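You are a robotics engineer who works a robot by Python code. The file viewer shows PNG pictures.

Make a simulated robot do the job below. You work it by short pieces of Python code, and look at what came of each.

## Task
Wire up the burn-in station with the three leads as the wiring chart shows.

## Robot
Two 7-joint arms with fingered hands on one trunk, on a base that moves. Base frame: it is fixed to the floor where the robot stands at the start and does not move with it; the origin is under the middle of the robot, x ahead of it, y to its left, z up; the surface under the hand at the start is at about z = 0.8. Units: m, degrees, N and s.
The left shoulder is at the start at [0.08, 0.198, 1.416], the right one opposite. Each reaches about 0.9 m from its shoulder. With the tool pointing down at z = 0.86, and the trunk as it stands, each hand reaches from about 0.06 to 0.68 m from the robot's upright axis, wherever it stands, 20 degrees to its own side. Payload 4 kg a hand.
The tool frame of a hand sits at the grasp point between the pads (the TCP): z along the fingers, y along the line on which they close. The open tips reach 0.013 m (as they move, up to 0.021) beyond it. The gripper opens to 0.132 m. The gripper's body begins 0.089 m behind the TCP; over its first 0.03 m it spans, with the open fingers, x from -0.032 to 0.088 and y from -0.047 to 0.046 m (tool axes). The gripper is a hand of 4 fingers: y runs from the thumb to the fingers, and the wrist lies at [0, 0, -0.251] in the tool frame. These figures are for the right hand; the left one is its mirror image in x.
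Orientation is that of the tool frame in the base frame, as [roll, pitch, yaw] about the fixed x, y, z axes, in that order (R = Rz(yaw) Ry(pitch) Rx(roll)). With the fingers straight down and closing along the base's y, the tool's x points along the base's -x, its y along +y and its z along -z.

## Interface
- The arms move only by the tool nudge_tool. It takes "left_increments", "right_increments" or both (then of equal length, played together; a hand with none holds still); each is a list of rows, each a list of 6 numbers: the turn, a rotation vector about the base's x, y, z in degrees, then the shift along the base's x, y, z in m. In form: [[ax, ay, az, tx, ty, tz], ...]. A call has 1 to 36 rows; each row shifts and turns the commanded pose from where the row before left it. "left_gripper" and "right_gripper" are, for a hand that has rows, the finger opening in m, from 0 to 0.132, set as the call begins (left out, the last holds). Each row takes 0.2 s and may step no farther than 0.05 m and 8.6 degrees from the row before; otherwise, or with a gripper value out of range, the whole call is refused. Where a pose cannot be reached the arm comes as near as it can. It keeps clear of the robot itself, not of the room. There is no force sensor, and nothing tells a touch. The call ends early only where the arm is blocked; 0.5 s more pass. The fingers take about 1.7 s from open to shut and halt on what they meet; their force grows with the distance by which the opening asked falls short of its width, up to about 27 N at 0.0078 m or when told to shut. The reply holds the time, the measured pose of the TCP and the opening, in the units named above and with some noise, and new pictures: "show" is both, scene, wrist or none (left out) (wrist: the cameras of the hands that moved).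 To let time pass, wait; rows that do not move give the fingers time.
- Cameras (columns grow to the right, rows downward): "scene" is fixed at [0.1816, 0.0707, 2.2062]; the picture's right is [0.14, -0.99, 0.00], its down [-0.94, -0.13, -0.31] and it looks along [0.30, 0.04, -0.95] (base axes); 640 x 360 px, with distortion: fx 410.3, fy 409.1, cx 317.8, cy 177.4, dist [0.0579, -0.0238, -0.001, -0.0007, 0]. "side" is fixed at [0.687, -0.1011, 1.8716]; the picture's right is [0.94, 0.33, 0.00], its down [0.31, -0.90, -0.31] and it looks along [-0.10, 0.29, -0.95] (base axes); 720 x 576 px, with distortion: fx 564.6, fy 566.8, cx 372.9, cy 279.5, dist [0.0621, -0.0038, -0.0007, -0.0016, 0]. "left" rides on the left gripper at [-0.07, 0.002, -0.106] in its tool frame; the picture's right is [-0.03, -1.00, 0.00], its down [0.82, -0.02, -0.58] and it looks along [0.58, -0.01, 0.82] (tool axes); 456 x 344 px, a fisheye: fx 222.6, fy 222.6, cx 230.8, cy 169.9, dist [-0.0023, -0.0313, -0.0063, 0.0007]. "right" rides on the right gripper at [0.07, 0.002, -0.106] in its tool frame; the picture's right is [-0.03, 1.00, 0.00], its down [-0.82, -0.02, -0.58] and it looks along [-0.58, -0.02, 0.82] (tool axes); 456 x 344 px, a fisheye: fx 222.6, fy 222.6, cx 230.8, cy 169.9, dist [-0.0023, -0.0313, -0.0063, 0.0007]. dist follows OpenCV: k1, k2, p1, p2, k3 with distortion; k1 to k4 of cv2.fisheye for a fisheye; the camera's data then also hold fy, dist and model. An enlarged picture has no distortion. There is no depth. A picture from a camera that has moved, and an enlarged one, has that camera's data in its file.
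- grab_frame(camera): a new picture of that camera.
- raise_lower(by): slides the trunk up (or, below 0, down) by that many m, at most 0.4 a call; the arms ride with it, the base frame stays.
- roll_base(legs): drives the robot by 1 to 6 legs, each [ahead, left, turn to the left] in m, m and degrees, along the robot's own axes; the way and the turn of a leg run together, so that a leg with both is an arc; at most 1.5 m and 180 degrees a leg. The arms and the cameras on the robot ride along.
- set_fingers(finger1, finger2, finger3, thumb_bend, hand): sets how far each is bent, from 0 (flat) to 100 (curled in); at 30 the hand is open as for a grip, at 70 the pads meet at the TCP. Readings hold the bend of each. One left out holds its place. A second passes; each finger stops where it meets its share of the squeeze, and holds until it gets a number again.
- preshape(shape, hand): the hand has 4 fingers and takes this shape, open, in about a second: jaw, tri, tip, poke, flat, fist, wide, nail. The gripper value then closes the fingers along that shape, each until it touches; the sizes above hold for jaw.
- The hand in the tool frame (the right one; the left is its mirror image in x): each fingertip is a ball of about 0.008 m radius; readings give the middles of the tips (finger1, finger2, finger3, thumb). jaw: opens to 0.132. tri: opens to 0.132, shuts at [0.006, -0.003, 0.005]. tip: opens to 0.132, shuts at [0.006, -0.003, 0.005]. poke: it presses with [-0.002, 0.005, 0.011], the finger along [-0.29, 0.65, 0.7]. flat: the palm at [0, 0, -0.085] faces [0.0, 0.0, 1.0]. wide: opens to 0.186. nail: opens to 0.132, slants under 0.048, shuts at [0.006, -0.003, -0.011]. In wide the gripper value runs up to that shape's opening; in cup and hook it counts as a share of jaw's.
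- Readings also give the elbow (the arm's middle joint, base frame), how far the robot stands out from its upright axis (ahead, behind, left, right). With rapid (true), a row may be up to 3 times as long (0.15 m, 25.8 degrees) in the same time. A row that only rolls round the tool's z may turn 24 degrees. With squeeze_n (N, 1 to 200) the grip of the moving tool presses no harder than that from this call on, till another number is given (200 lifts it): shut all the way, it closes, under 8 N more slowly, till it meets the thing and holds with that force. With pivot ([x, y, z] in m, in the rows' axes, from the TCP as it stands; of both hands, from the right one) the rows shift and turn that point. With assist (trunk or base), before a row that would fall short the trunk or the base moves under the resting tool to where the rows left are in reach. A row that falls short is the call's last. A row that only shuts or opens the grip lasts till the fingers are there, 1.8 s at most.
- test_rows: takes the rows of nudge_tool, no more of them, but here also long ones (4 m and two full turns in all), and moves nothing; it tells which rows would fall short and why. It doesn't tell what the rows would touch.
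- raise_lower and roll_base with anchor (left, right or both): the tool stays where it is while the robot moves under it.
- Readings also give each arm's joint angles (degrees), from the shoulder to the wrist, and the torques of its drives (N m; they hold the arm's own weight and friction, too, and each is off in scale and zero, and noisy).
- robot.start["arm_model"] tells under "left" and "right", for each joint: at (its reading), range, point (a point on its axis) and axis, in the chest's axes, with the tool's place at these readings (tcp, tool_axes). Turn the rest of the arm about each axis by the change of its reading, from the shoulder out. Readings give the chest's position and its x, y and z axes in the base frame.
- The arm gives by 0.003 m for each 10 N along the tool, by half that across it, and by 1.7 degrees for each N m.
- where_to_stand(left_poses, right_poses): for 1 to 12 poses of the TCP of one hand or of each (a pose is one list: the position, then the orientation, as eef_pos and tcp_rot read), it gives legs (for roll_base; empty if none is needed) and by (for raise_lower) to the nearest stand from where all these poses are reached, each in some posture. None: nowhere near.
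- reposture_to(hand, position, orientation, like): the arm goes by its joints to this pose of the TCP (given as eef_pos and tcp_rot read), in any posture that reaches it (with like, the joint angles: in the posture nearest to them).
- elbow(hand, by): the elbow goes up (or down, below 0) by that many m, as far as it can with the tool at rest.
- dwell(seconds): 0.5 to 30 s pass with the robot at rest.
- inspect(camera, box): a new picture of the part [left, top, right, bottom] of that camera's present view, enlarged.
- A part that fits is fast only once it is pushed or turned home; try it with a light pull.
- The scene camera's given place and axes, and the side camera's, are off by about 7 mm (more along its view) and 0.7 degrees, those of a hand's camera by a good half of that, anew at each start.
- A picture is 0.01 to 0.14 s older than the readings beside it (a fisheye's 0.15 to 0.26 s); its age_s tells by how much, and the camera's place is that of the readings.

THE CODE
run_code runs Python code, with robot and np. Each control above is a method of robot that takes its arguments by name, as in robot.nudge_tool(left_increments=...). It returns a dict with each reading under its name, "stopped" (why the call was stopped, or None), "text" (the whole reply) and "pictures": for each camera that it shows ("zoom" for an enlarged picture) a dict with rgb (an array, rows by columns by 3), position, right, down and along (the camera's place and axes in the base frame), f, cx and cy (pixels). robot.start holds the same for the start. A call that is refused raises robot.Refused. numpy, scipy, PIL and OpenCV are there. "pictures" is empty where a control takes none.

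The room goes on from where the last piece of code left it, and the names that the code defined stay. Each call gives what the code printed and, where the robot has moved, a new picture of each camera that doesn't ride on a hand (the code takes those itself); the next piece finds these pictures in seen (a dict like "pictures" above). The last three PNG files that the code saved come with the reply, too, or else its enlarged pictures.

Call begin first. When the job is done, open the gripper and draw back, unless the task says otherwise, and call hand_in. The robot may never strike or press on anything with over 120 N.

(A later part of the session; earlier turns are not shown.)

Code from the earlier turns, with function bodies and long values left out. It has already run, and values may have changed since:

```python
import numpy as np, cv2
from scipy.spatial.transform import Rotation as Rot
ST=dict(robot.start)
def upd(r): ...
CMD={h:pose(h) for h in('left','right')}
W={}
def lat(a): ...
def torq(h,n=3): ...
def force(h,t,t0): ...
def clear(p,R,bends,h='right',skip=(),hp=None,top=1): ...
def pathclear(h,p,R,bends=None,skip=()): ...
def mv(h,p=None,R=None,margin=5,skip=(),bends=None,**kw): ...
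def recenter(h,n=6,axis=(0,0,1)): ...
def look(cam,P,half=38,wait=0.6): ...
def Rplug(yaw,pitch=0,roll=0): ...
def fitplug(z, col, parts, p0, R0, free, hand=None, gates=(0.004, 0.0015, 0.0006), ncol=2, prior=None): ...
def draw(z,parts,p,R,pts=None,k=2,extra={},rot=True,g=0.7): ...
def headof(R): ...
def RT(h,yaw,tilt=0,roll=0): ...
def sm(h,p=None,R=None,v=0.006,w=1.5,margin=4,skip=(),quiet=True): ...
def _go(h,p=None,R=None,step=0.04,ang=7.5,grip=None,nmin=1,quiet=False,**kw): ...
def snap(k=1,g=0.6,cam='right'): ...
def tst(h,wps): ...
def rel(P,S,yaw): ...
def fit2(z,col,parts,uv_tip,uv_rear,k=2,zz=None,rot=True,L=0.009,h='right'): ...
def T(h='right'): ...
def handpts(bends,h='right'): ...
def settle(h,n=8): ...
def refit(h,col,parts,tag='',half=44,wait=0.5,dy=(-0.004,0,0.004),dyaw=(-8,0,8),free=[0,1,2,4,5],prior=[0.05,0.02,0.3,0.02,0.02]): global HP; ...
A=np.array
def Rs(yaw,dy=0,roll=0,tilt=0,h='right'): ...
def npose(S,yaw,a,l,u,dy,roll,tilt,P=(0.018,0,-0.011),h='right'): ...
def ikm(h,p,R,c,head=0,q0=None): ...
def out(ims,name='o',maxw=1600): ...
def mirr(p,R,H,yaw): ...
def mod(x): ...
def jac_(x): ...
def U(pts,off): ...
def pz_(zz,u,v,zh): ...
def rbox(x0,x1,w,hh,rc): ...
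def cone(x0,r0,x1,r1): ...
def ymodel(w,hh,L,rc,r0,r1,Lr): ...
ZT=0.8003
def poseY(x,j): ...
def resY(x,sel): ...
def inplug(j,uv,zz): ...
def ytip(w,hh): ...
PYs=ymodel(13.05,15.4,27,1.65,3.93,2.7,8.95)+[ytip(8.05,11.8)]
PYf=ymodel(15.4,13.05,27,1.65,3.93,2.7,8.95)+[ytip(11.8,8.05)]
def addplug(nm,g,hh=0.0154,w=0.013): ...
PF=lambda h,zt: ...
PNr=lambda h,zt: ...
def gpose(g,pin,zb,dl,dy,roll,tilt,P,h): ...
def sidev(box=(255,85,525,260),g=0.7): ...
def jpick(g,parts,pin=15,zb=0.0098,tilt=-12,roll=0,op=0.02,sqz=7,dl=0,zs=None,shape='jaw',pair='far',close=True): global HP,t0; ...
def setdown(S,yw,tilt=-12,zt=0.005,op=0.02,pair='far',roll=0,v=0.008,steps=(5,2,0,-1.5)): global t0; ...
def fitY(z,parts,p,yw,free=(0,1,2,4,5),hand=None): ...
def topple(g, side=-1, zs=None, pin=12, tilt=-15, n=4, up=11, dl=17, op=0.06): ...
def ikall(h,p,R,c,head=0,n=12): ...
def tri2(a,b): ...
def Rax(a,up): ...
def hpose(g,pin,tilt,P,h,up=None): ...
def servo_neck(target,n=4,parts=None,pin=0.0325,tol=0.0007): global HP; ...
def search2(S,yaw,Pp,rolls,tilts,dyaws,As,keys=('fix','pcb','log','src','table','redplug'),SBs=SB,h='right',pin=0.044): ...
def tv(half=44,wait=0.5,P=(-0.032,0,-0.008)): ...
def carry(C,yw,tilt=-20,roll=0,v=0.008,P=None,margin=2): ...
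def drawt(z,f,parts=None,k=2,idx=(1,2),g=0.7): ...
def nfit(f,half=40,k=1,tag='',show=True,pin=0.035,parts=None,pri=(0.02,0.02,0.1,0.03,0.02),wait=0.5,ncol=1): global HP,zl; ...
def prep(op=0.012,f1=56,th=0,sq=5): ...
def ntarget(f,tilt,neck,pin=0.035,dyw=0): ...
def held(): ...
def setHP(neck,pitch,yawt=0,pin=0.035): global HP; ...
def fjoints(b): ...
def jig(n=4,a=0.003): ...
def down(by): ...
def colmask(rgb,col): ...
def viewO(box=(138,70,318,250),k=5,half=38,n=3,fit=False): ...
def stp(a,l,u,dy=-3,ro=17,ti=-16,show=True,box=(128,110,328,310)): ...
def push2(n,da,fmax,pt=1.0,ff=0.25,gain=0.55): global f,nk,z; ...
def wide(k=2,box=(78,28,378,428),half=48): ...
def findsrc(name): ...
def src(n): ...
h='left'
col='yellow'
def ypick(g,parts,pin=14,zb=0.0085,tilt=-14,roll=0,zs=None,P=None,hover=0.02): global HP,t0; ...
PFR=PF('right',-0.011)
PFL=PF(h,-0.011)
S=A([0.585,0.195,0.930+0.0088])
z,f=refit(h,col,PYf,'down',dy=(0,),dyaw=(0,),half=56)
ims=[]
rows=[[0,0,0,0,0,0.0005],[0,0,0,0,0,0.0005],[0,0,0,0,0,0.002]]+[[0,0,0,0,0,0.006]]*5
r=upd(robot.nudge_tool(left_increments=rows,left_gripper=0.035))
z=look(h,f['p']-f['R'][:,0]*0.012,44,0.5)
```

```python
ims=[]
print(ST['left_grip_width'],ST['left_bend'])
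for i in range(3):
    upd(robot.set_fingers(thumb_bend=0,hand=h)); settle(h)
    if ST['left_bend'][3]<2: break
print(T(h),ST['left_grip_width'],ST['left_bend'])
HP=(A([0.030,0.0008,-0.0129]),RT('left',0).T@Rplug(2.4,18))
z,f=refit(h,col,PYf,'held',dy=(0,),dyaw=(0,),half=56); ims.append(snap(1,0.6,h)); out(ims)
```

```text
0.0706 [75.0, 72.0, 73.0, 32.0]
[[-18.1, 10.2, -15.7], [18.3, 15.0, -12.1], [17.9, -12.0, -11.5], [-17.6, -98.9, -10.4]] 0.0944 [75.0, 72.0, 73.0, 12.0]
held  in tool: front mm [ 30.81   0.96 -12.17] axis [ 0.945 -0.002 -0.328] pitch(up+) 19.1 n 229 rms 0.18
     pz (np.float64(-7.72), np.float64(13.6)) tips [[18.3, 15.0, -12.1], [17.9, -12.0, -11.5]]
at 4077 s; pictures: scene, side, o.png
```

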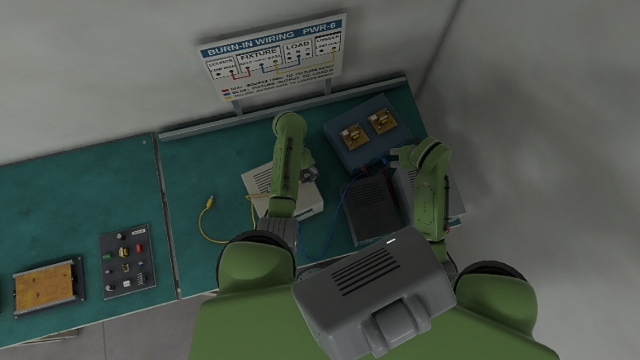

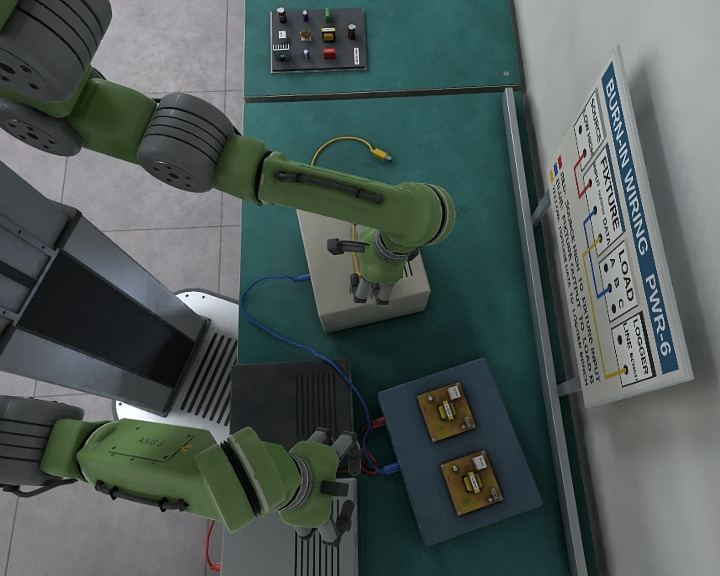

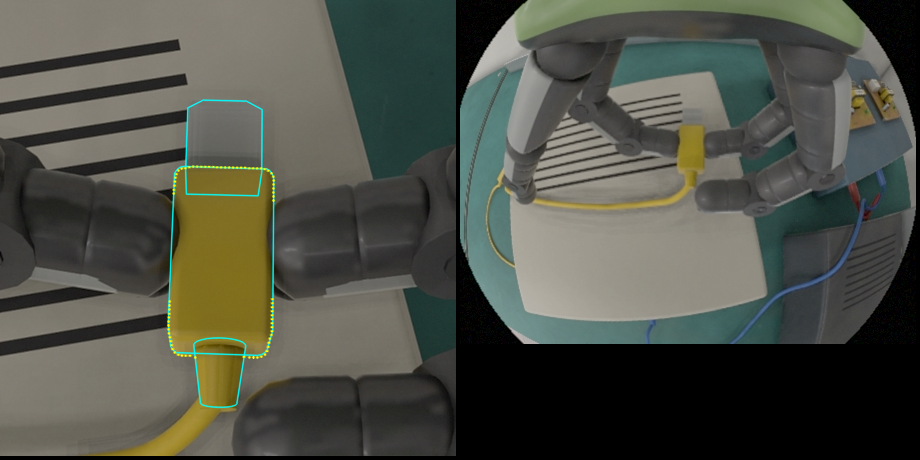

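```python
ims=[]
setdown(S,20,tilt=-18,zt=-0.011,op=None,steps=(4,1,-1))
rows=[[0,0,0,0,0,0.0],[0,0,0,0,0,0.001],[0,0,0,0,0,0.006],[0,0,0,0,0,0.008],[0,0,0,0,0,0.008],[0,0,0,0,0,0.007],[0,0,0,0,0,0.003]]
r=upd(robot.nudge_tool(left_increments=rows,left_gripper=0.132)); CMD[h]=(CMD[h][0]+[0,0,0.033],CMD[h][1]); print(r['stopped'],settle(h))
z=look(h,A([0.585,0.195,0.936]),44,0.5)
try:
    gR=fitY(z,PYf,A([0.5965,0.1983,0.9360]),21); ims.append(draw(z,PYf,gR['p'],gR['R'],gR['pts'],k=1))
except Exception as e: print(e); ims.append(draw(z,None,None,None,k=1))
ims.append(snap(1,0.6,h)); out(ims)
```

```text
recenter [-1.2 -0.5  0.7] [ 0.26 -0.17  0.19] sd [1.  0.3 0.2]
4 [-0.8  0.   0.6]
1 [-0.5 -0.1 -0.2]
-1 [-4.  -0.3 -0.8]
None [[-18.3, 74.0, 4.4], [18.3, 74.2, 5.3], [17.7, -74.4, 5.3], [-18.1, -73.9, 4.9]]
[0.5941 0.1888 0.9352] [-5.3  7.2] 167 0.34
at 4090 s; pictures: scene, side, o.png
```

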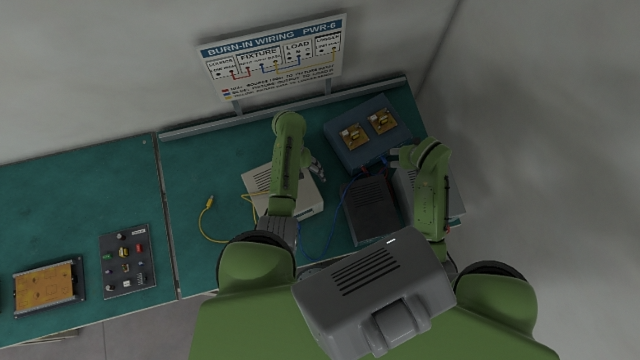

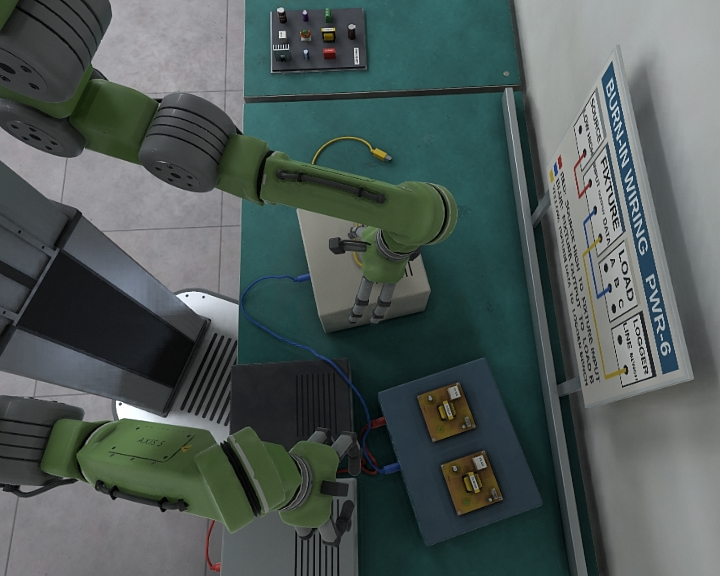

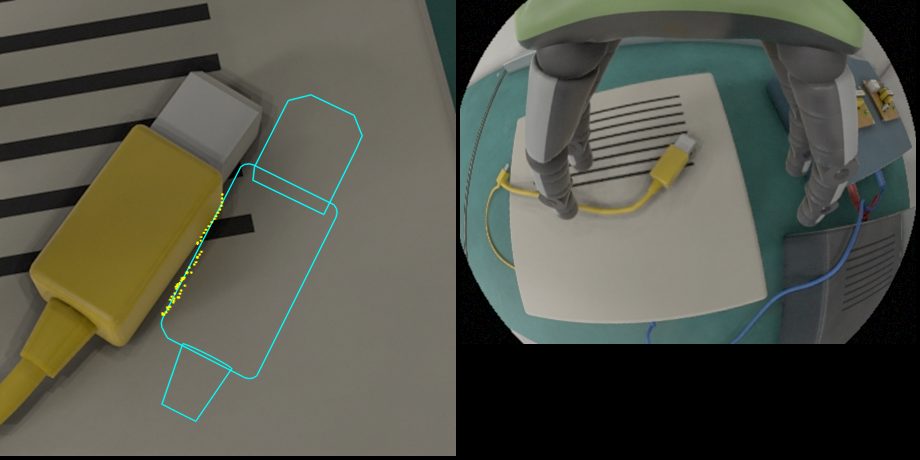

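```python
ims=[]
gR=fit2(z,col,PYf,(232,100),(36,368),k=1,zz=0.9360,L=0.014,h='left'); gR=fitY(z,PYf,gR['p'],headof(gR['R'])[0])
ims.append(draw(z,PYf,gR['p'],gR['R'],gR['pts'],k=1))
pP,RP=gpose(gR,22,0.9385,0,0,0,-9,PFR,'right')
c=A(ST['chest position'])
for cz in (1.415,1.35): print(cz,ikm('right',pP,RP,[c[0],c[1],cz]),ikm('right',pP+[0,0,0.05],RP,[c[0],c[1],cz]))
sm(h,CMD[h][0]+[0,0,0.03],v=0.01)
upd(robot.nudge_tool(left_increments=[[0]*6],left_gripper=0.03,squeeze_n=200)); print(settle(h))
carry([0.52,0.42,0.99],5,tilt=-12,P=PFL,v=0.02)
carry([0.49,0.49,0.88],-5,tilt=-12,P=PFL,v=0.015); print(ST['left_joint angles'])
z=look(h,A([0.485,0.495,0.808]),44,0.5); ims.append(draw(z,None,None,None,k=1)); ims.append(snap(1,0.6,h)); out(ims)
```

```text
[0.5923 0.205  0.936 ] -11.8 471 0.25
[0.5915 0.2046 0.9382] [-11.3  -1.7] 466 0.09
1.415 (20, [-49, 36, 7, 54, 143, 126, 107], 0.0) (26, [-49, 29, 25, 47, 138, 135, 101], 0.0)
1.35 (26, [-49, 26, 34, 41, 137, 136, 101], 0.0) (23, [-49, 24, 50, 30, 134, 140, 98], 0.0)
[[-17.9, 23.1, -10.9], [18.3, 23.4, -11.3], [18.5, -23.0, -11.4], [-18.4, -23.5, -11.2]]
[46.1, -9.0, 49.2, 52.3, 34.3, -124.5, -97.8]
at 4104 s; pictures: scene, side, o.png
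```

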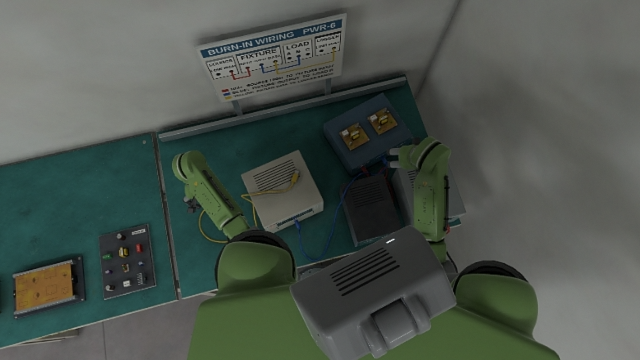

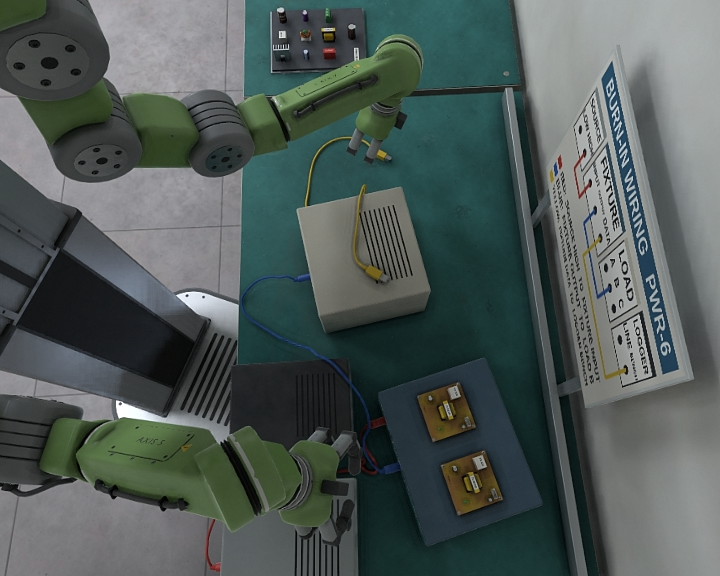

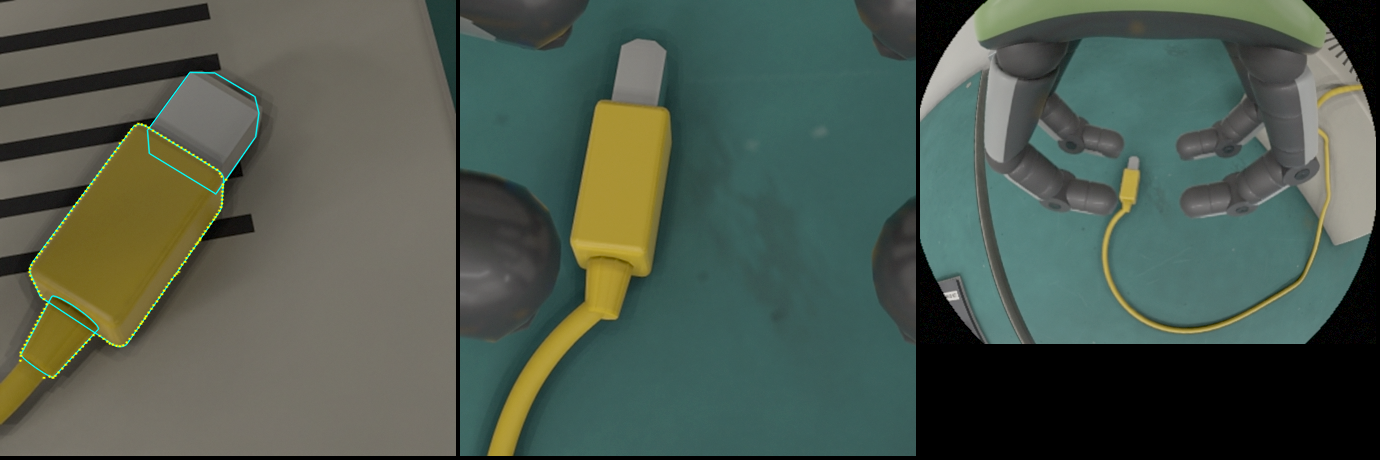

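```python
ims=[]
gL=fit2(z,col,PYs,(183,50),(143,315),k=1,zz=ZT+0.0077,L=0.014,h='left'); ims.append(draw(z,PYs,gL['p'],gL['R'],gL['pts'],k=1)); out(ims)
BN=W['BENCH']; YB=22.2
for ro in (90,-90):
    R=Rs(YB,0,ro,0,'left'); print(ro,np.round(R[:,2],2))
hpL=handpts([('n',0.004),('n',0.0135),('n',0.0135),('n',0.004)],'left')
for ti in (-10,0,10,20):
    p,R=npose(BN,YB,-20,0,0,0,-90,ti,PFL,'left')
    print('tilt',ti,np.round(p,3),np.round(R[:,2],2),clear(p,R,None,'left',(),hpL,2))
    for bx,by,hd in ((0.0,0,0),(-0.1,0,0),(-0.2,0,0),(-0.1,-0.15,0),(0,-0.15,20),(-0.1,-0.25,20),(-0.1,0.0,-20),(-0.1,0.15,-20)):
        o=[]
        for cz in (1.42,1.3,1.2):
            best=max([ikm('left',p,R,[bx,by,cz],hd,q0) for q0 in ([0,0,45,70,0,-60,0],[20,0,45,70,90,-60,0],[0,20,20,90,-90,60,0],[0,0,45,70,100,60,90])],key=lambda r:r[0]-r[2]*3)
            o.append(best)
        print('   ',(bx,by,hd),o)
```

```text
[0.5048 0.5038 0.808 ] -11.2 391 0.16
90 [-0.38  0.93 -0.  ]
-90 [ 0.38 -0.93 -0.  ]
tilt -10 [ 0.405 -0.138  0.846] [ 0.21 -0.98 -0.  ] [(-22.7, 'log', 'blk'), (-4.8, 'table', 'wrist')]
    (0.0, 0, 0) [(22, [-18, 17, -3, 25, 139, -85, -120], 0.0), (44, [-18, -14, 19, 67, -100, 72, 49], 0.0), (44, [-18, -21, 23, 89, 109, -70, -70], 0.0)]
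    (-0.1, 0, 0) [(13, [-14, 34, -12, 19, 134, -82, -119], 35.0), (43, [-13, 6, 17, 45, -102, 78, 44], 0.0), (51, [-13, -7, 31, 63, 113, -76, -71], 0.0)]
    (-0.2, 0, 0) [(13, [-12, 40, -12, 19, 127, -74, -114], 81.5), (13, [-11, 47, -12, 19, 128, -83, -105], 12.7), (42, [-11, 20, 16, 44, 117, -80, -77], 0.0)]
    (-0.1, -0.15, 0) [(13, [9, 33, -12, 19, 123, -101, -108], 32.3), (41, [9, 4, 18, 46, -122, 106, 35], 0.0), (40, [9, -2, 18, 74, 123, -105, -57], 0.0)]
    (0, -0.15, 20) [(13, [-12, 31, -12, 19, 125, -102, -110], 19.8), (43, [-12, -6, 28, 47, -121, 104, 36], 0.0), (42, [-12, -17, 39, 65, -122, 103, 55], 0.0)]
    (-0.1, -0.25, 20) [(13, [-2, 39, -12, 19, 117, -103, -102], 73.3), (13, [-2, 46, -12, 19, 125, -116, -89], 5.4), (34, [-2, 15, 23, 44, 129, -118, -59], 0.0)]
    (-0.1, 0.0, -20) [(13, [11, 29, -12, 19, 135, -92, -119], 7.2), (44, [11, -9, 19, 62, -107, 83, 47], 0.0), (49, [11, -16, 23, 84, 113, -81, -66], 0.0)]
    (-0.1, 0.15, -20) [(13, [-14, 33, -12, 19, 147, -70, -130], 29.7), (44, [-13, 2, 19, 48, -85, 57, 46], 0.0), (51, [-13, -7, 25, 71, 105, -53, -77], 0.0)]
tilt 0 [ 0.407 -0.141  0.846] [ 0.38 -0.93 -0.  ] [(-15.0, 'log', 'blk'), (1.2, 'table', 'palm')]
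    (0.0, 0, 0) [(31, [-24, 4, 6, 33, -72, 71, 13], 0.0), (44, [-24, -20, 19, 73, -86, 54, 50], 0.0), (42, [-24, -23, 17, 97, 102, -51, -75], 0.0)]
    (-0.1, 0, 0) [(13, [-18, 31, -12, 19, 144, -76, -127], 21.1), (44, [-17, -2, 19, 54, -91, 62, 48], 0.0), (49, [-17, -10, 24, 76, 106, -59, -74], 0.0)]
    (-0.2, 0, 0) [(13, [-15, 38, -12, 19, 136, -67, -122], 65.2), (26, [-13, 30, 1, 29, 129, -70, -106], 0.0), (48, [-13, 9, 23, 52, 112, -64, -80], 0.0)]
    (-0.1, -0.15, 0) [(13, [8, 30, -12, 19, 130, -95, -115], 15.7), (44, [8, -5, 19, 57, -112, 91, 43], 0.0), (47, [8, -14, 27, 77, 117, -90, -64], 0.0)]
    (0, -0.15, 20) [(13, [-14, 28, -12, 19, 133, -96, -117], 4.4), (44, [-14, -11, 19, 63, -111, 89, 45], 0.0), (47, [-14, -18, 25, 84, 116, -88, -64], 0.0)]
    (-0.1, -0.25, 20) [(13, [-3, 37, -12, 19, 122, -96, -107], 53.6), (33, [-2, 20, 8, 36, 125, -104, -84], 0.0), (42, [-2, 1, 35, 48, -122, 104, 51], 0.0)]
    (-0.1, 0.0, -20) [(25, [6, 13, 0, 27, -84, 80, 12], 0.0), (44, [6, -16, 19, 69, -95, 66, 50], 0.0), (44, [6, -21, 20, 92, 106, -64, -71], 0.0)]
    (-0.1, 0.15, -20) [(13, [-19, 31, -12, 19, -53, 64, 4], 20.3), (44, [-18, -3, 19, 54, -70, 40, 44], 0.0), (52, [-18, -12, 27, 75, 99, -34, -82], 0.0)]
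tilt 10 [ 0.41  -0.142  0.846] [ 0.53 -0.85 -0.  ] [(-3.1, 'log', 'blk'), (8.9, 'table', 'f3.1')]
    (0.0, 0, 0) [(34, [-33, -2, 9, 37, -49, 60, 6], 0.0), (43, [-32, -23, 18, 77, -66, 36, 43], 0.0), (40, [-32, -26, 15, 102, 96, -29, -81], 0.0)]
    (-0.1, 0, 0) [(13, [-23, 29, -12, 19, -60, 70, 3], 10.8), (44, [-23, -8, 19, 60, -77, 45, 48], 0.0), (45, [-23, -21, 37, 72, -98, 41, 76], 0.0)]
    (-0.2, 0, 0) [(13, [-19, 37, -12, 19, 148, -61, -132], 52.2), (35, [-18, 17, 10, 38, -78, 54, 40], 0.0), (52, [-18, 2, 26, 58, 107, -47, -84], 0.0)]
    (-0.1, -0.15, 0) [(14, [5, 27, -12, 19, 140, -89, -123], 1.5), (44, [5, -12, 19, 65, -102, 75, 49], 0.0), (45, [5, -21, 26, 84, 110, -73, -69], 0.0)]
    (0, -0.15, 20) [(27, [-18, 9, 3, 30, -90, 84, 13], 0.0), (44, [-18, -17, 19, 70, -100, 72, 49], 0.0), (44, [-18, -22, 18, 94, 109, -70, -69], 0.0)]
    (-0.1, -0.25, 20) [(13, [-4, 34, -12, 19, 128, -90, -114], 35.7), (42, [-4, 6, 17, 45, -110, 90, 41], 0.0), (47, [-4, -6, 30, 64, 117, -88, -67], 0.0)]
    (-0.1, 0.0, -20) [(31, [0, 3, 6, 34, -65, 67, 11], 0.0), (44, [0, -20, 19, 73, -80, 48, 49], 0.0), (42, [0, -24, 17, 98, 100, -44, -77], 0.0)]
    (-0.1, 0.15, -20) [(13, [-25, 30, -12, 19, -32, 61, -7], 15.4), (46, [-25, -6, 21, 56, -41, 27, 25], 0.0), (51, [-25, -14, 27, 77, 94, -15, -86], 0.0)]
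tilt 20 [ 0.414 -0.144  0.846] [ 0.67 -0.74 -0.  ] [(9.5, 'log', 'f2.2'), (10.9, 'table', 'f3.1')]
    (0.0, 0, 0) [(35, [-43, -4, 10, 38, -21, 54, -9], 0.0), (42, [-43, -24, 17, 78, -21, 22, 10], 0.0), (39, [-43, -27, 14, 103, 86, -6, -83], 0.0)]
    (-0.1, 0, 0) [(13, [-30, 28, -12, 19, -39, 66, -6], 4.7), (44, [-30, -11, 19, 63, -53, 29, 36], 0.0), (47, [-30, -18, 25, 84, 94, -21, -83], 0.0)]
    (-0.2, 0, 0) [(13, [-24, 35, -12, 19, -46, 56, 6], 43.4), (40, [-23, 10, 15, 42, -60, 39, 35], 0.0), (48, [-23, -1, 22, 66, 101, -29, -86], 0.0)]
    (-0.1, -0.15, 0) [(28, [-1, 8, 3, 31, -76, 74, 13], 0.0), (44, [-1, -18, 19, 71, -89, 58, 51], 0.0), (43, [-1, -22, 18, 95, 103, -55, -74], 0.0)]
    (0, -0.15, 20) [(34, [-25, -1, 8, 36, -72, 70, 14], 0.0), (43, [-25, -22, 18, 76, -86, 54, 50], 0.0), (40, [-24, -25, 15, 101, 103, -51, -76], 0.0)]
    (-0.1, -0.25, 20) [(13, [-7, 31, -12, 19, 137, -83, -122], 20.2), (44, [-7, -3, 19, 54, -100, 74, 47], 0.0), (52, [-6, -13, 30, 73, 111, -72, -71], 0.0)]
    (-0.1, 0.0, -20) [(34, [-10, -2, 9, 37, -40, 57, 2], 0.0), (43, [-9, -23, 18, 77, -54, 30, 36], 0.0), (40, [-9, -26, 15, 102, 93, -21, -82], 0.0)]
    (-0.1, 0.15, -20) [(13, [-32, 31, -12, 19, -10, 60, -19], 15.5), (48, [-32, -9, 28, 50, 6, 25, -18], 0.0), (48, [-32, -17, 33, 72, 72, 5, -74], 0.0)]
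at 4104 s; pictures: o.png
```

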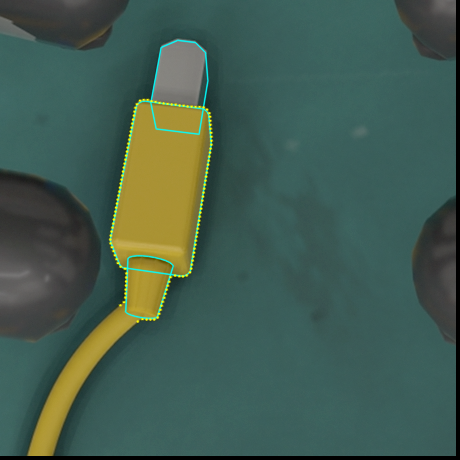

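```python
ims=[]
upd(robot.nudge_tool(left_increments=[[0]*6],left_gripper=0.044)); print(settle(h))
Pb=A(ST['left_fingertips'][2]); yw=headof(gL['R'])[0]
def ballpose(g,x,y,pin=12,tilt=-14):
    yw=headof(g['R'])[0]; S_=g['p'].copy(); S_[2]=ZT
    return npose(S_,yw,-pin,6.5+x,y,0,0,tilt,Pb,'left')
p,R=ballpose(gL,-24,32); mv(h,p,R,quiet=True,step=0.015); recenter(h,4)
z=look(h,gL['p']-gL['R'][:,0]*0.012,44,0.5); gL=fitplug(z,col,PYs,gL['p'],gL['R'],[0,1,5],hand=h); print(np.round(gL['p'],4),np.round(headof(gL['R']),1),gL['n'],round(gL['rms'],2))
g2=fitplug(z,col,PYs,gL['p'],gL['R'],[0,1,2,4,5],hand=h); print(np.round(g2['p'],4),np.round(headof(g2['R']),1))
p,R=ballpose(gL,-24,13.5); mv(h,p,R,quiet=True,step=0.005,margin=2)
z=look(h,gL['p']-gL['R'][:,0]*0.012,56,0.5); f=fitplug(z,col,PYs,gL['p'],gL['R'],[0,1,2,5],hand=h); ims.append(drawt(z,f,PYs,k=1))
pb=CMD[h][0]+CMD[h][1]@Pb; print('ball rel plug',rel(pb,f['p'],headof(f['R'])[0]))
out(ims)
```

```text
[[-18.5, 29.8, -11.1], [18.1, 29.6, -10.7], [18.2, -29.4, -10.3], [-18.3, -30.1, -11.1]]
recenter [ 0.7  1.2 -1.8] [-0.36  0.17  0.17] sd [0.2 0.1 0.3]
[0.5046 0.5038 0.808 ] [-11.   0.] 498 0.07
[0.5046 0.5038 0.8079] [-11.   -0.2]
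ball rel plug [-12.24 -17.71   6.1 ]
at 4113 s; pictures: scene, side, o.png
```

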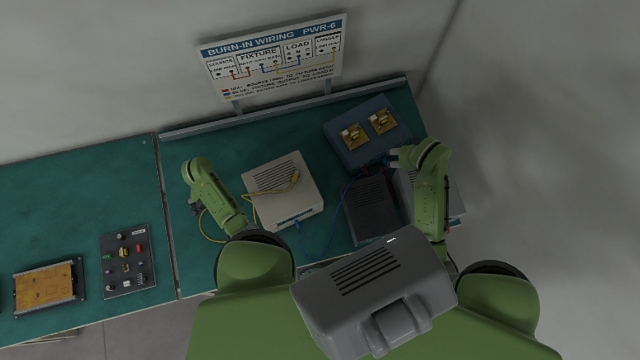

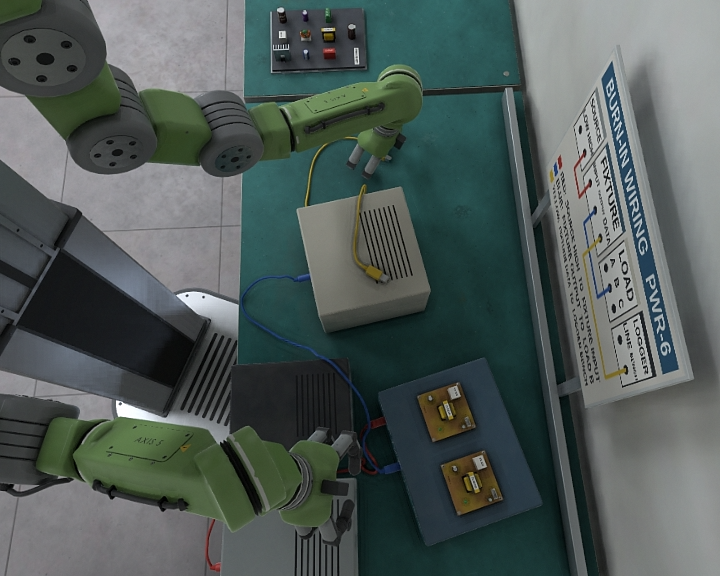

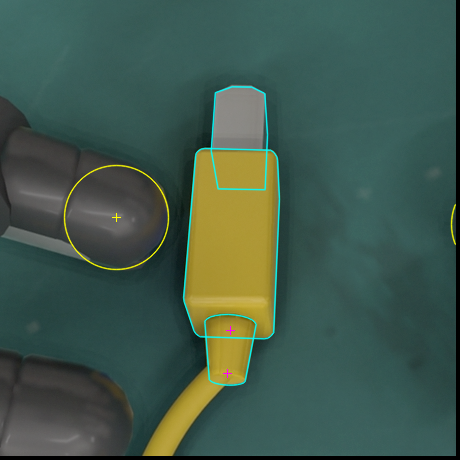

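```python
ims=[]
gL['p']=f['p'].copy()
for (x,y) in [(-21,13.5),(-17.5,16),(-13.8,18),(-10,19.5),(-6,20.5),(-2,21.5)]:
    p,R=ballpose(gL,x,y); _go(h,p,R,nmin=2,quiet=True)
    if x>-18: z=look(h,gL['p']-gL['R'][:,0]*0.012,56,0.5); ims.append(draw(z,None,None,None,k=1))
_go(h,CMD[h][0]+[0,0,0.015],nmin=3,quiet=True)
z=look(h,gL['p']-gL['R'][:,0]*0.012+lat(yw)*0.012,44,0.5); ims.append(draw(z,None,None,None,k=1))
out(ims)
```

```text
at 4121 s; pictures: scene, side, o.png
```

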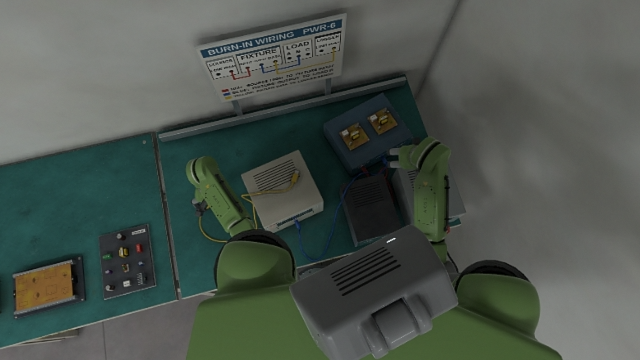

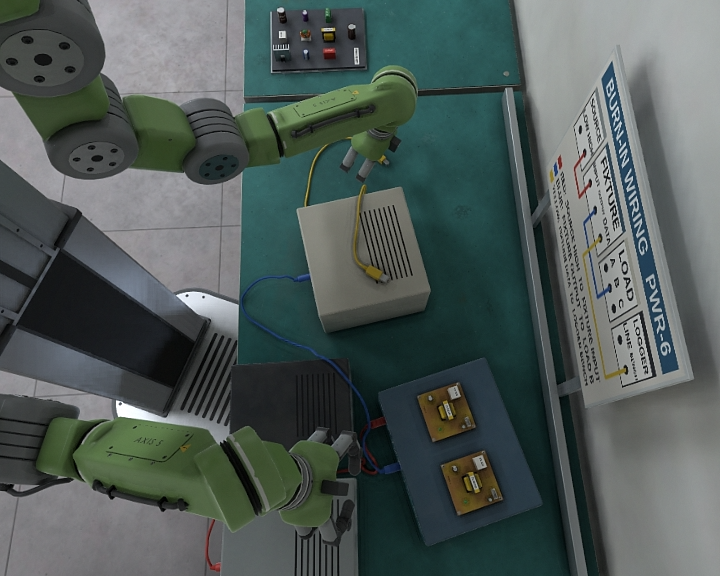

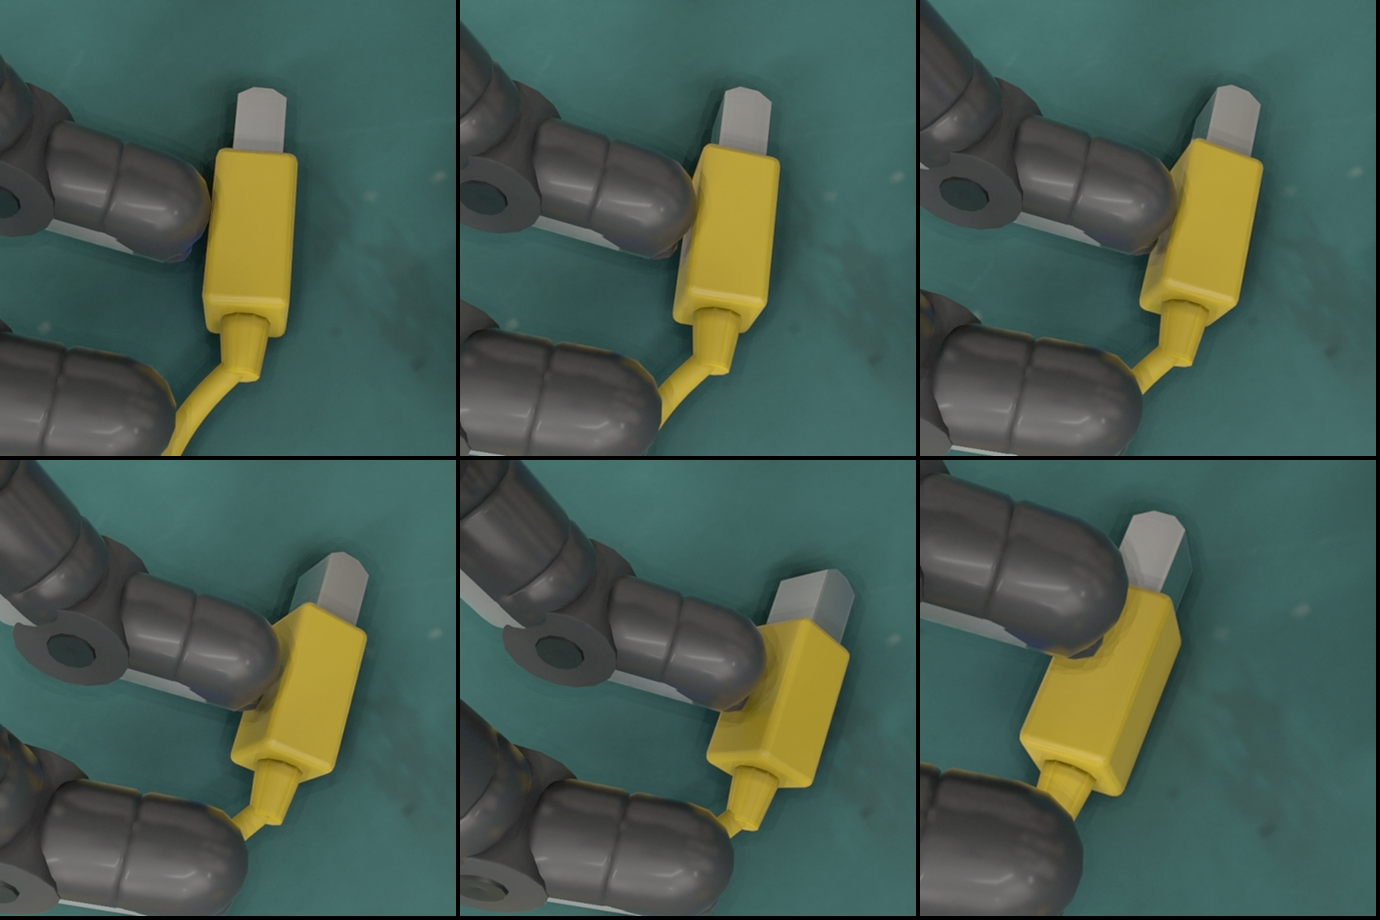

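```python
ims=[]
p,R=ballpose(gL,-20,34); mv(h,p,R,quiet=True,step=0.015)
z=look(h,gL['p']-gL['R'][:,0]*0.012,44,0.5); gL=fitY(z,PYs,gL['p']+lat(yw)*0.006,-20,free=(0,1,5)); ims.append(draw(z,PYs,gL['p'],gL['R'],gL['pts'],k=1))
assert gL['n']>300 and gL['rms']<0.2
p,R=ballpose(gL,-24,30); mv(h,p,R,quiet=True,step=0.015)
p,R=ballpose(gL,-24,13.5); mv(h,p,R,quiet=True,step=0.005,margin=2)
for (x,y) in [(-21,13.5),(-17.5,16),(-13.8,18),(-10,19.5),(-6,20.5),(-2,21),(2,21),(6,21),(10,21.5)]:
    p,R=ballpose(gL,x,y); _go(h,p,R,nmin=2,quiet=True)
    if x>-3: z=look(h,gL['p']-gL['R'][:,0]*0.012+lat(yw)*0.01,56,0.5); ims.append(draw(z,None,None,None,k=1))
_go(h,CMD[h][0]+[0,0,0.015]-lat(yw)*0.005,nmin=3,quiet=True)
_go(h,CMD[h][0]-lat(yw)*0.025,nmin=3,quiet=True)
z=look(h,gL['p']-gL['R'][:,0]*0.012+lat(yw)*0.015,44,0.5); ims.append(draw(z,None,None,None,k=1))
out(ims)
```

```text
[0.5037 0.4961 0.8077] [-26.9   0. ] 472 0.08
at 4137 s; pictures: scene, side, o.png
```

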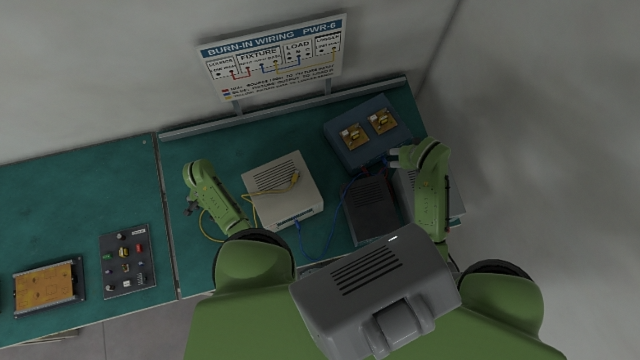

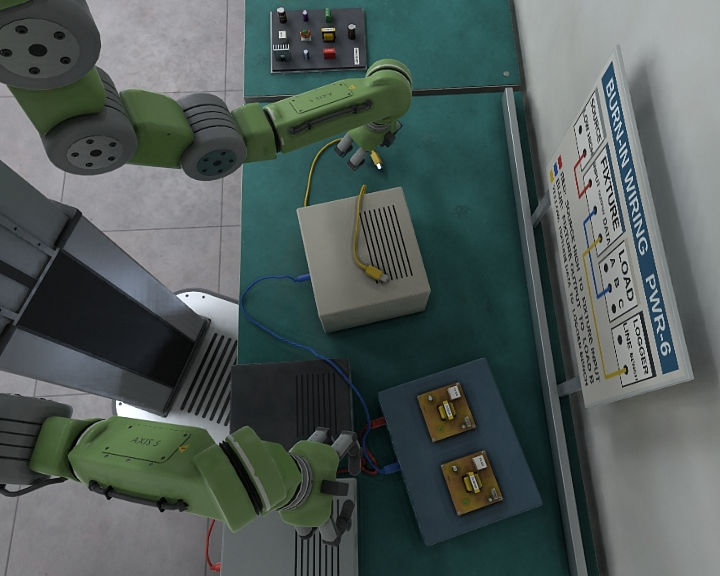

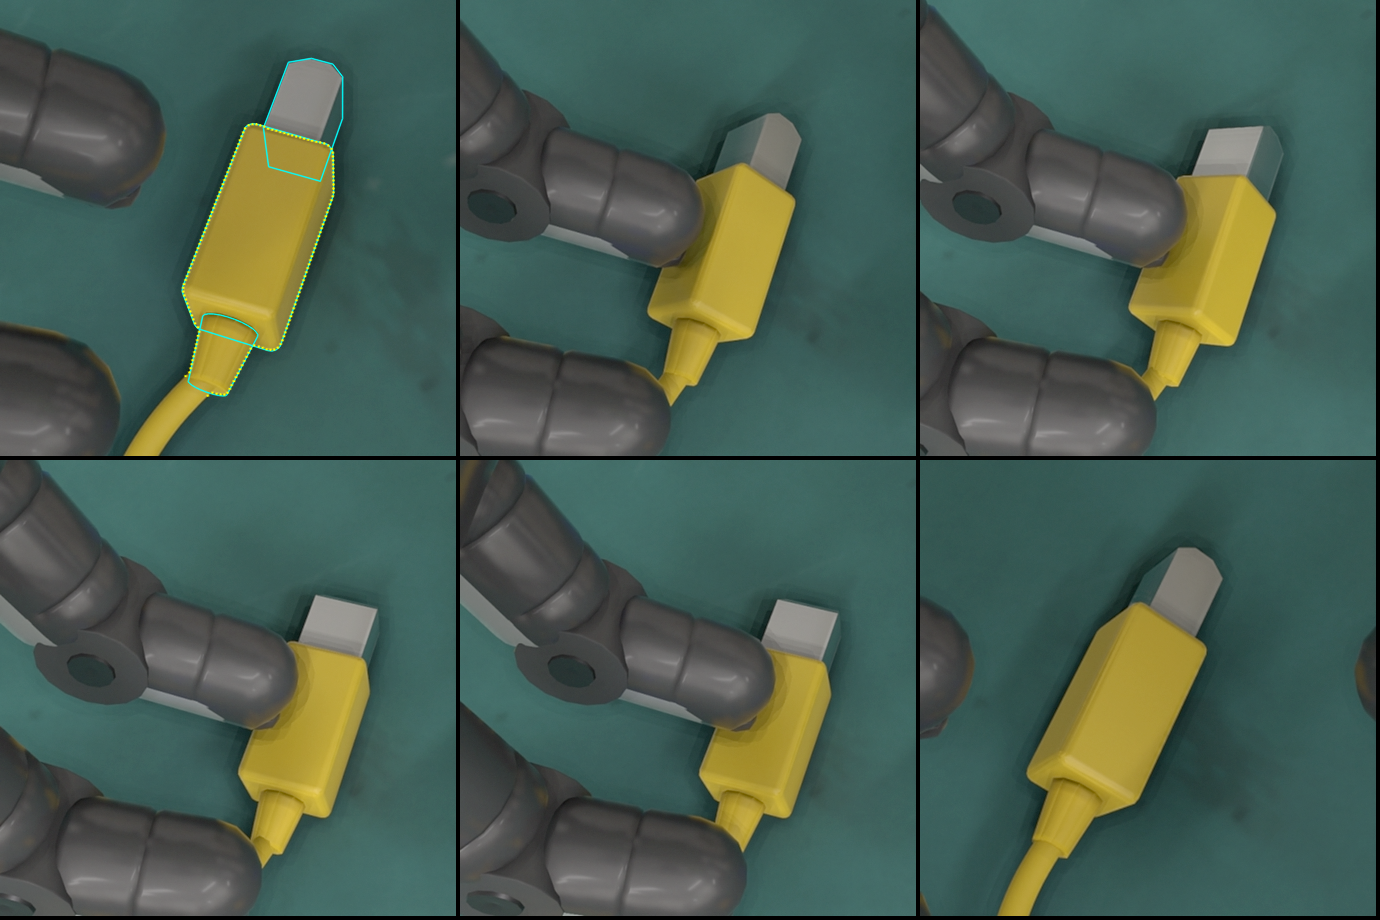

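```python
ims=[]
gL=fit2(z,col,PYs,(272,92),(118,392),k=1,zz=ZT+0.0077,L=0.014,h='left'); 
g2=fitplug(z,col,PYs,gL['p'],gL['R'],[0,1,2,3,5],hand=h); print(np.round(g2['p'],4),np.round(g2['x'],1),g2['n'],round(g2['rms'],2))
ims.append(draw(z,PYs,gL['p'],gL['R'],gL['pts'],k=1))
Pb2=A(ST['left_fingertips'][1])
def ballpose2(g,x,y,pin=13,tilt=-14):
    yw=headof(g['R'])[0]; S_=g['p'].copy(); S_[2]=ZT
    return npose(S_,yw,-pin,-6.5-x,y,0,0,tilt,Pb2,'left')
p,R=ballpose2(gL,-24,34); print(pathclear(h,p,R),tst(h,[(p,R)])); mv(h,p,R,quiet=True,step=0.015); print(ST['left_joint angles'])
z=look(h,gL['p']-gL['R'][:,0]*0.012,44,0.5); gL=fitY(z,PYs,gL['p'],headof(gL['R'])[0],free=(0,1,5)); ims.append(draw(z,PYs,gL['p'],gL['R'],gL['pts'],k=1)); ims.append(snap(1,0.6,h)); out(ims)
```

```text
[0.4972 0.4816 0.808 ] -50.2 403 0.38
[0.4957 0.4825 0.8115] [-1.7 -0.6  3.5 -0.6  0.8] 355 0.24
(26.1, 'table', 'f2.2') every row is in reach
[44.0, -6.6, 38.1, 53.4, 17.3, -101.0, -151.4]
[0.4958 0.481  0.808 ] [-52.5   0. ] 236 0.29
at 4138 s; pictures: scene, side, o.png
```

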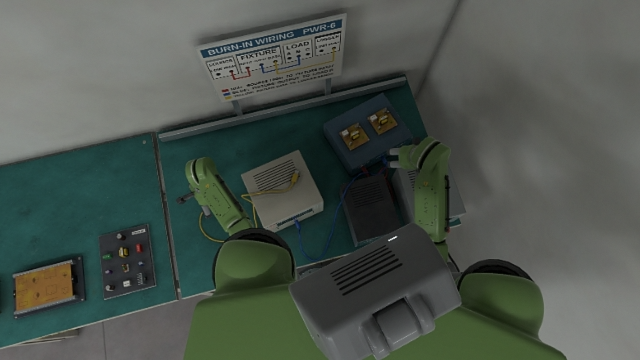

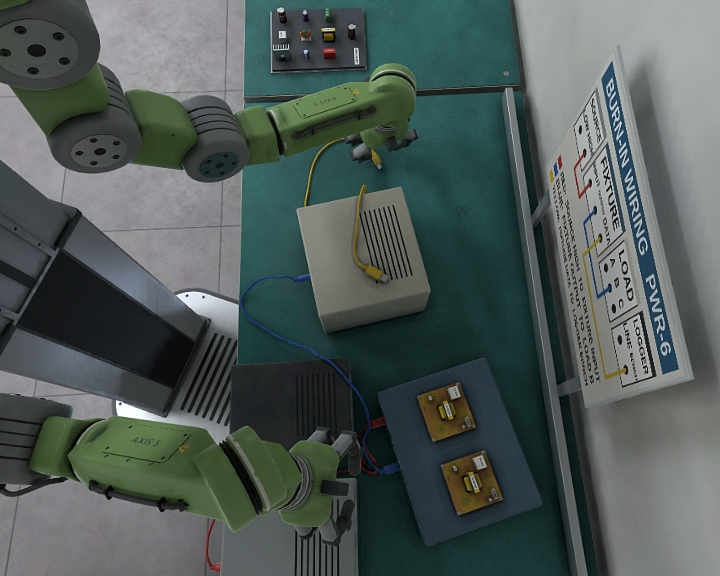

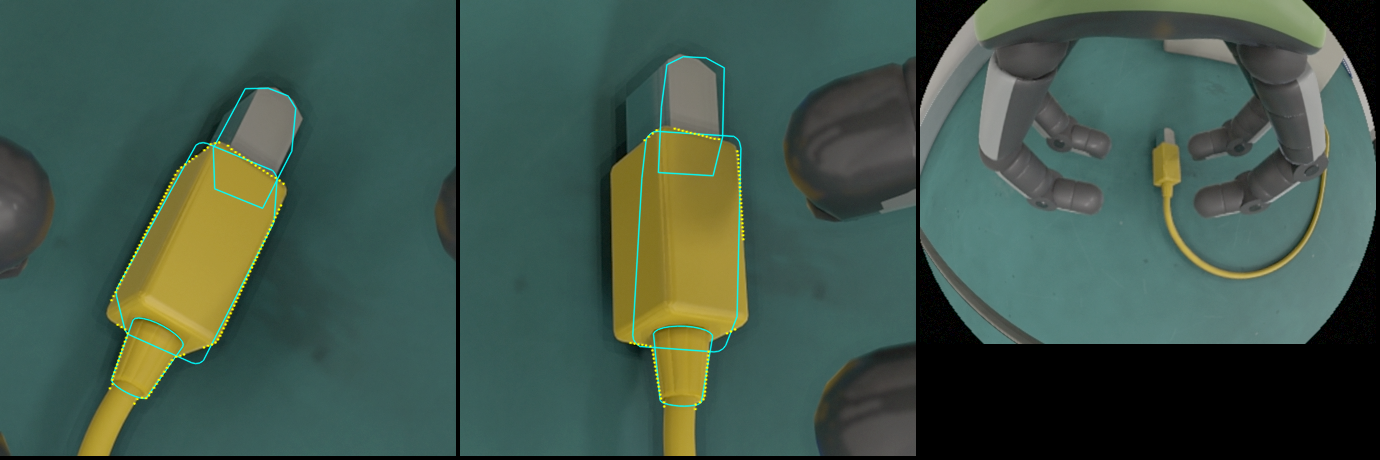

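```python
ims=[]
def fitroll(z,p,yw,rolls=(0,15,30,45,60,75,90),parts=PYs):
    res=[]
    for ro in rolls:
        a=np.radians(ro%180); hh=0.0065*abs(np.sin(a))+0.0077*abs(np.cos(a)); p0=A([p[0],p[1],ZT+hh])
        try: q=fitplug(z,'yellow',parts,p0,Rplug(yw,0,ro),[0,1,2,3,4,5],hand=h,prior=[0.02,0.02,0.3,0.01,0.05,0.02])
        except Exception as e: continue
        res.append((q['n']*(1-min(q['rms'],0.45)/0.5),q))
    q=max(res,key=lambda t:t[0])[1]; e=Rot.from_matrix(q['R']).as_euler('ZYX',degrees=True); print(np.round(q['p'],4),np.round(e,1),q['n'],round(q['rms'],2)); q['roll']=e[2]; return q
gL=fitroll(z,gL['p'],-50); ims.append(draw(z,PYs,gL['p'],gL['R'],gL['pts'],k=2)); out(ims)
```

```text
[0.4977 0.4826 0.8085] [-48.2  -0.3  27.5] 508 0.07
at 4138 s; pictures: o.png
```

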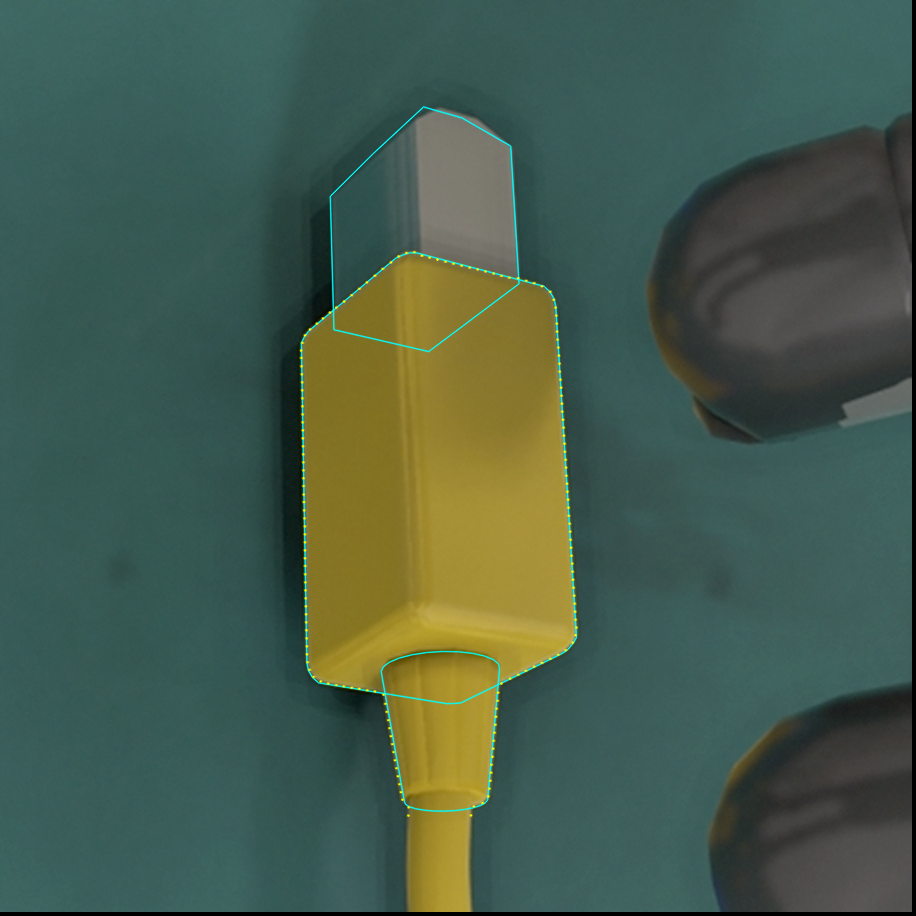

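```python
def rollpath(phi0,phi1,n0=10,rb=8.2,re=1.2,a=6.5,b=7.7):
    # section coords: x right, y up; clockwise roll phi
    pts=[]
    for k,(sx,sy) in enumerate([(1,1),(-1,1),(-1,-1),(1,-1)]*2):
        for t in np.linspace(0,90,46): an=np.radians(k*90+t); pts.append([sx*(a-re)+(re+rb)*np.cos(an),sy*(b-re)+(re+rb)*np.sin(an),k*90+t])
    pts=A(pts); sarc=np.r_[0,np.cumsum(np.linalg.norm(np.diff(pts[:,:2],axis=0),axis=1))]
    s0=np.interp(90+n0+phi0,pts[:,2]+np.arange(len(pts))*1e-9,sarc); o=[]; x=0
    for ph in np.arange(phi0,phi1+0.1,0.5):
        r=np.radians(ph); hh=(a-re)*abs(np.sin(r))+(b-re)*abs(np.cos(r))+re; s_=s0+rb*np.radians(ph-phi0)
        X,Y=np.interp(s_,sarc,pts[:,0]),np.interp(s_,sarc,pts[:,1])
        o.append([ph,x+X*np.cos(r)+Y*np.sin(r),hh-X*np.sin(r)+Y*np.cos(r),x]); x+=hh*np.radians(0.5)
    return A(o)
ims=[]
rp=rollpath(27.5,140); print(np.round(rp[::25],1))
yw=headof(gL['R'])[0]; Pb=A(ST['left_fingertips'][2])
def bp(x,y,pin=16): S_=gL['p'].copy(); S_[2]=gL['p'][2]-0.0094; return npose(S_,yw,-pin,x,y,0,0,-14,Pb,'left')
mv(h,*bp(rp[0,1],36),quiet=True,step=0.01); recenter(h,4)
z=look(h,gL['p']-gL['R'][:,0]*0.012,50,0.5); q=fitplug(z,col,PYs,gL['p'],gL['R'],[0,1,2],hand=h); print(np.round(q['p']-gL['p'],4),q['n'],round(q['rms'],2)); ims.append(draw(z,PYs,q['p'],q['R'],q['pts'],k=1))
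t0=torq(h,1)
for y in (rp[0,2]+2,rp[0,2]+0.5,rp[0,2]-1):
    _go(h,*bp(rp[0,1],y),nmin=2,quiet=True); print(round(y,1),np.round(force(h,torq(h,1),t0),1),T(h)[2])
z=look(h,gL['p']-gL['R'][:,0]*0.012,50,0); ims.append(draw(z,PYs,q['p'],q['R'],None,k=1)); out(ims)
```

```text
[[ 27.5  -3.3  26.9   0. ]
 [ 40.    0.8  27.3   2.1]
 [ 52.5   5.   26.9   4.2]
 [ 65.    8.9  25.7   6.1]
 [ 77.5  12.6  23.7   8. ]
 [ 90.   15.7  21.2   9.5]
 [102.5  18.5  21.2  11.1]
 [115.   21.4  21.   12.9]
 [127.5  24.4  20.5  14.9]
 [140.   27.6  19.8  16.9]]
recenter [-0.1 -0.9  0.4] [ 0.11 -0.16 -0.12] sd [0.7 0.6 0.7]
[-0.0008 -0.0008  0.0015] 329 0.1
28.9 [-0.3 -0.4  0.2] [18.2, -30.0, -10.8]
27.4 [ 0.2 -0.3 -0.1] [18.2, -30.0, -10.8]
25.9 [-0.1  0.3 -0.5] [18.2, -30.0, -10.8]
at 4147 s; pictures: scene, side, o.png
```

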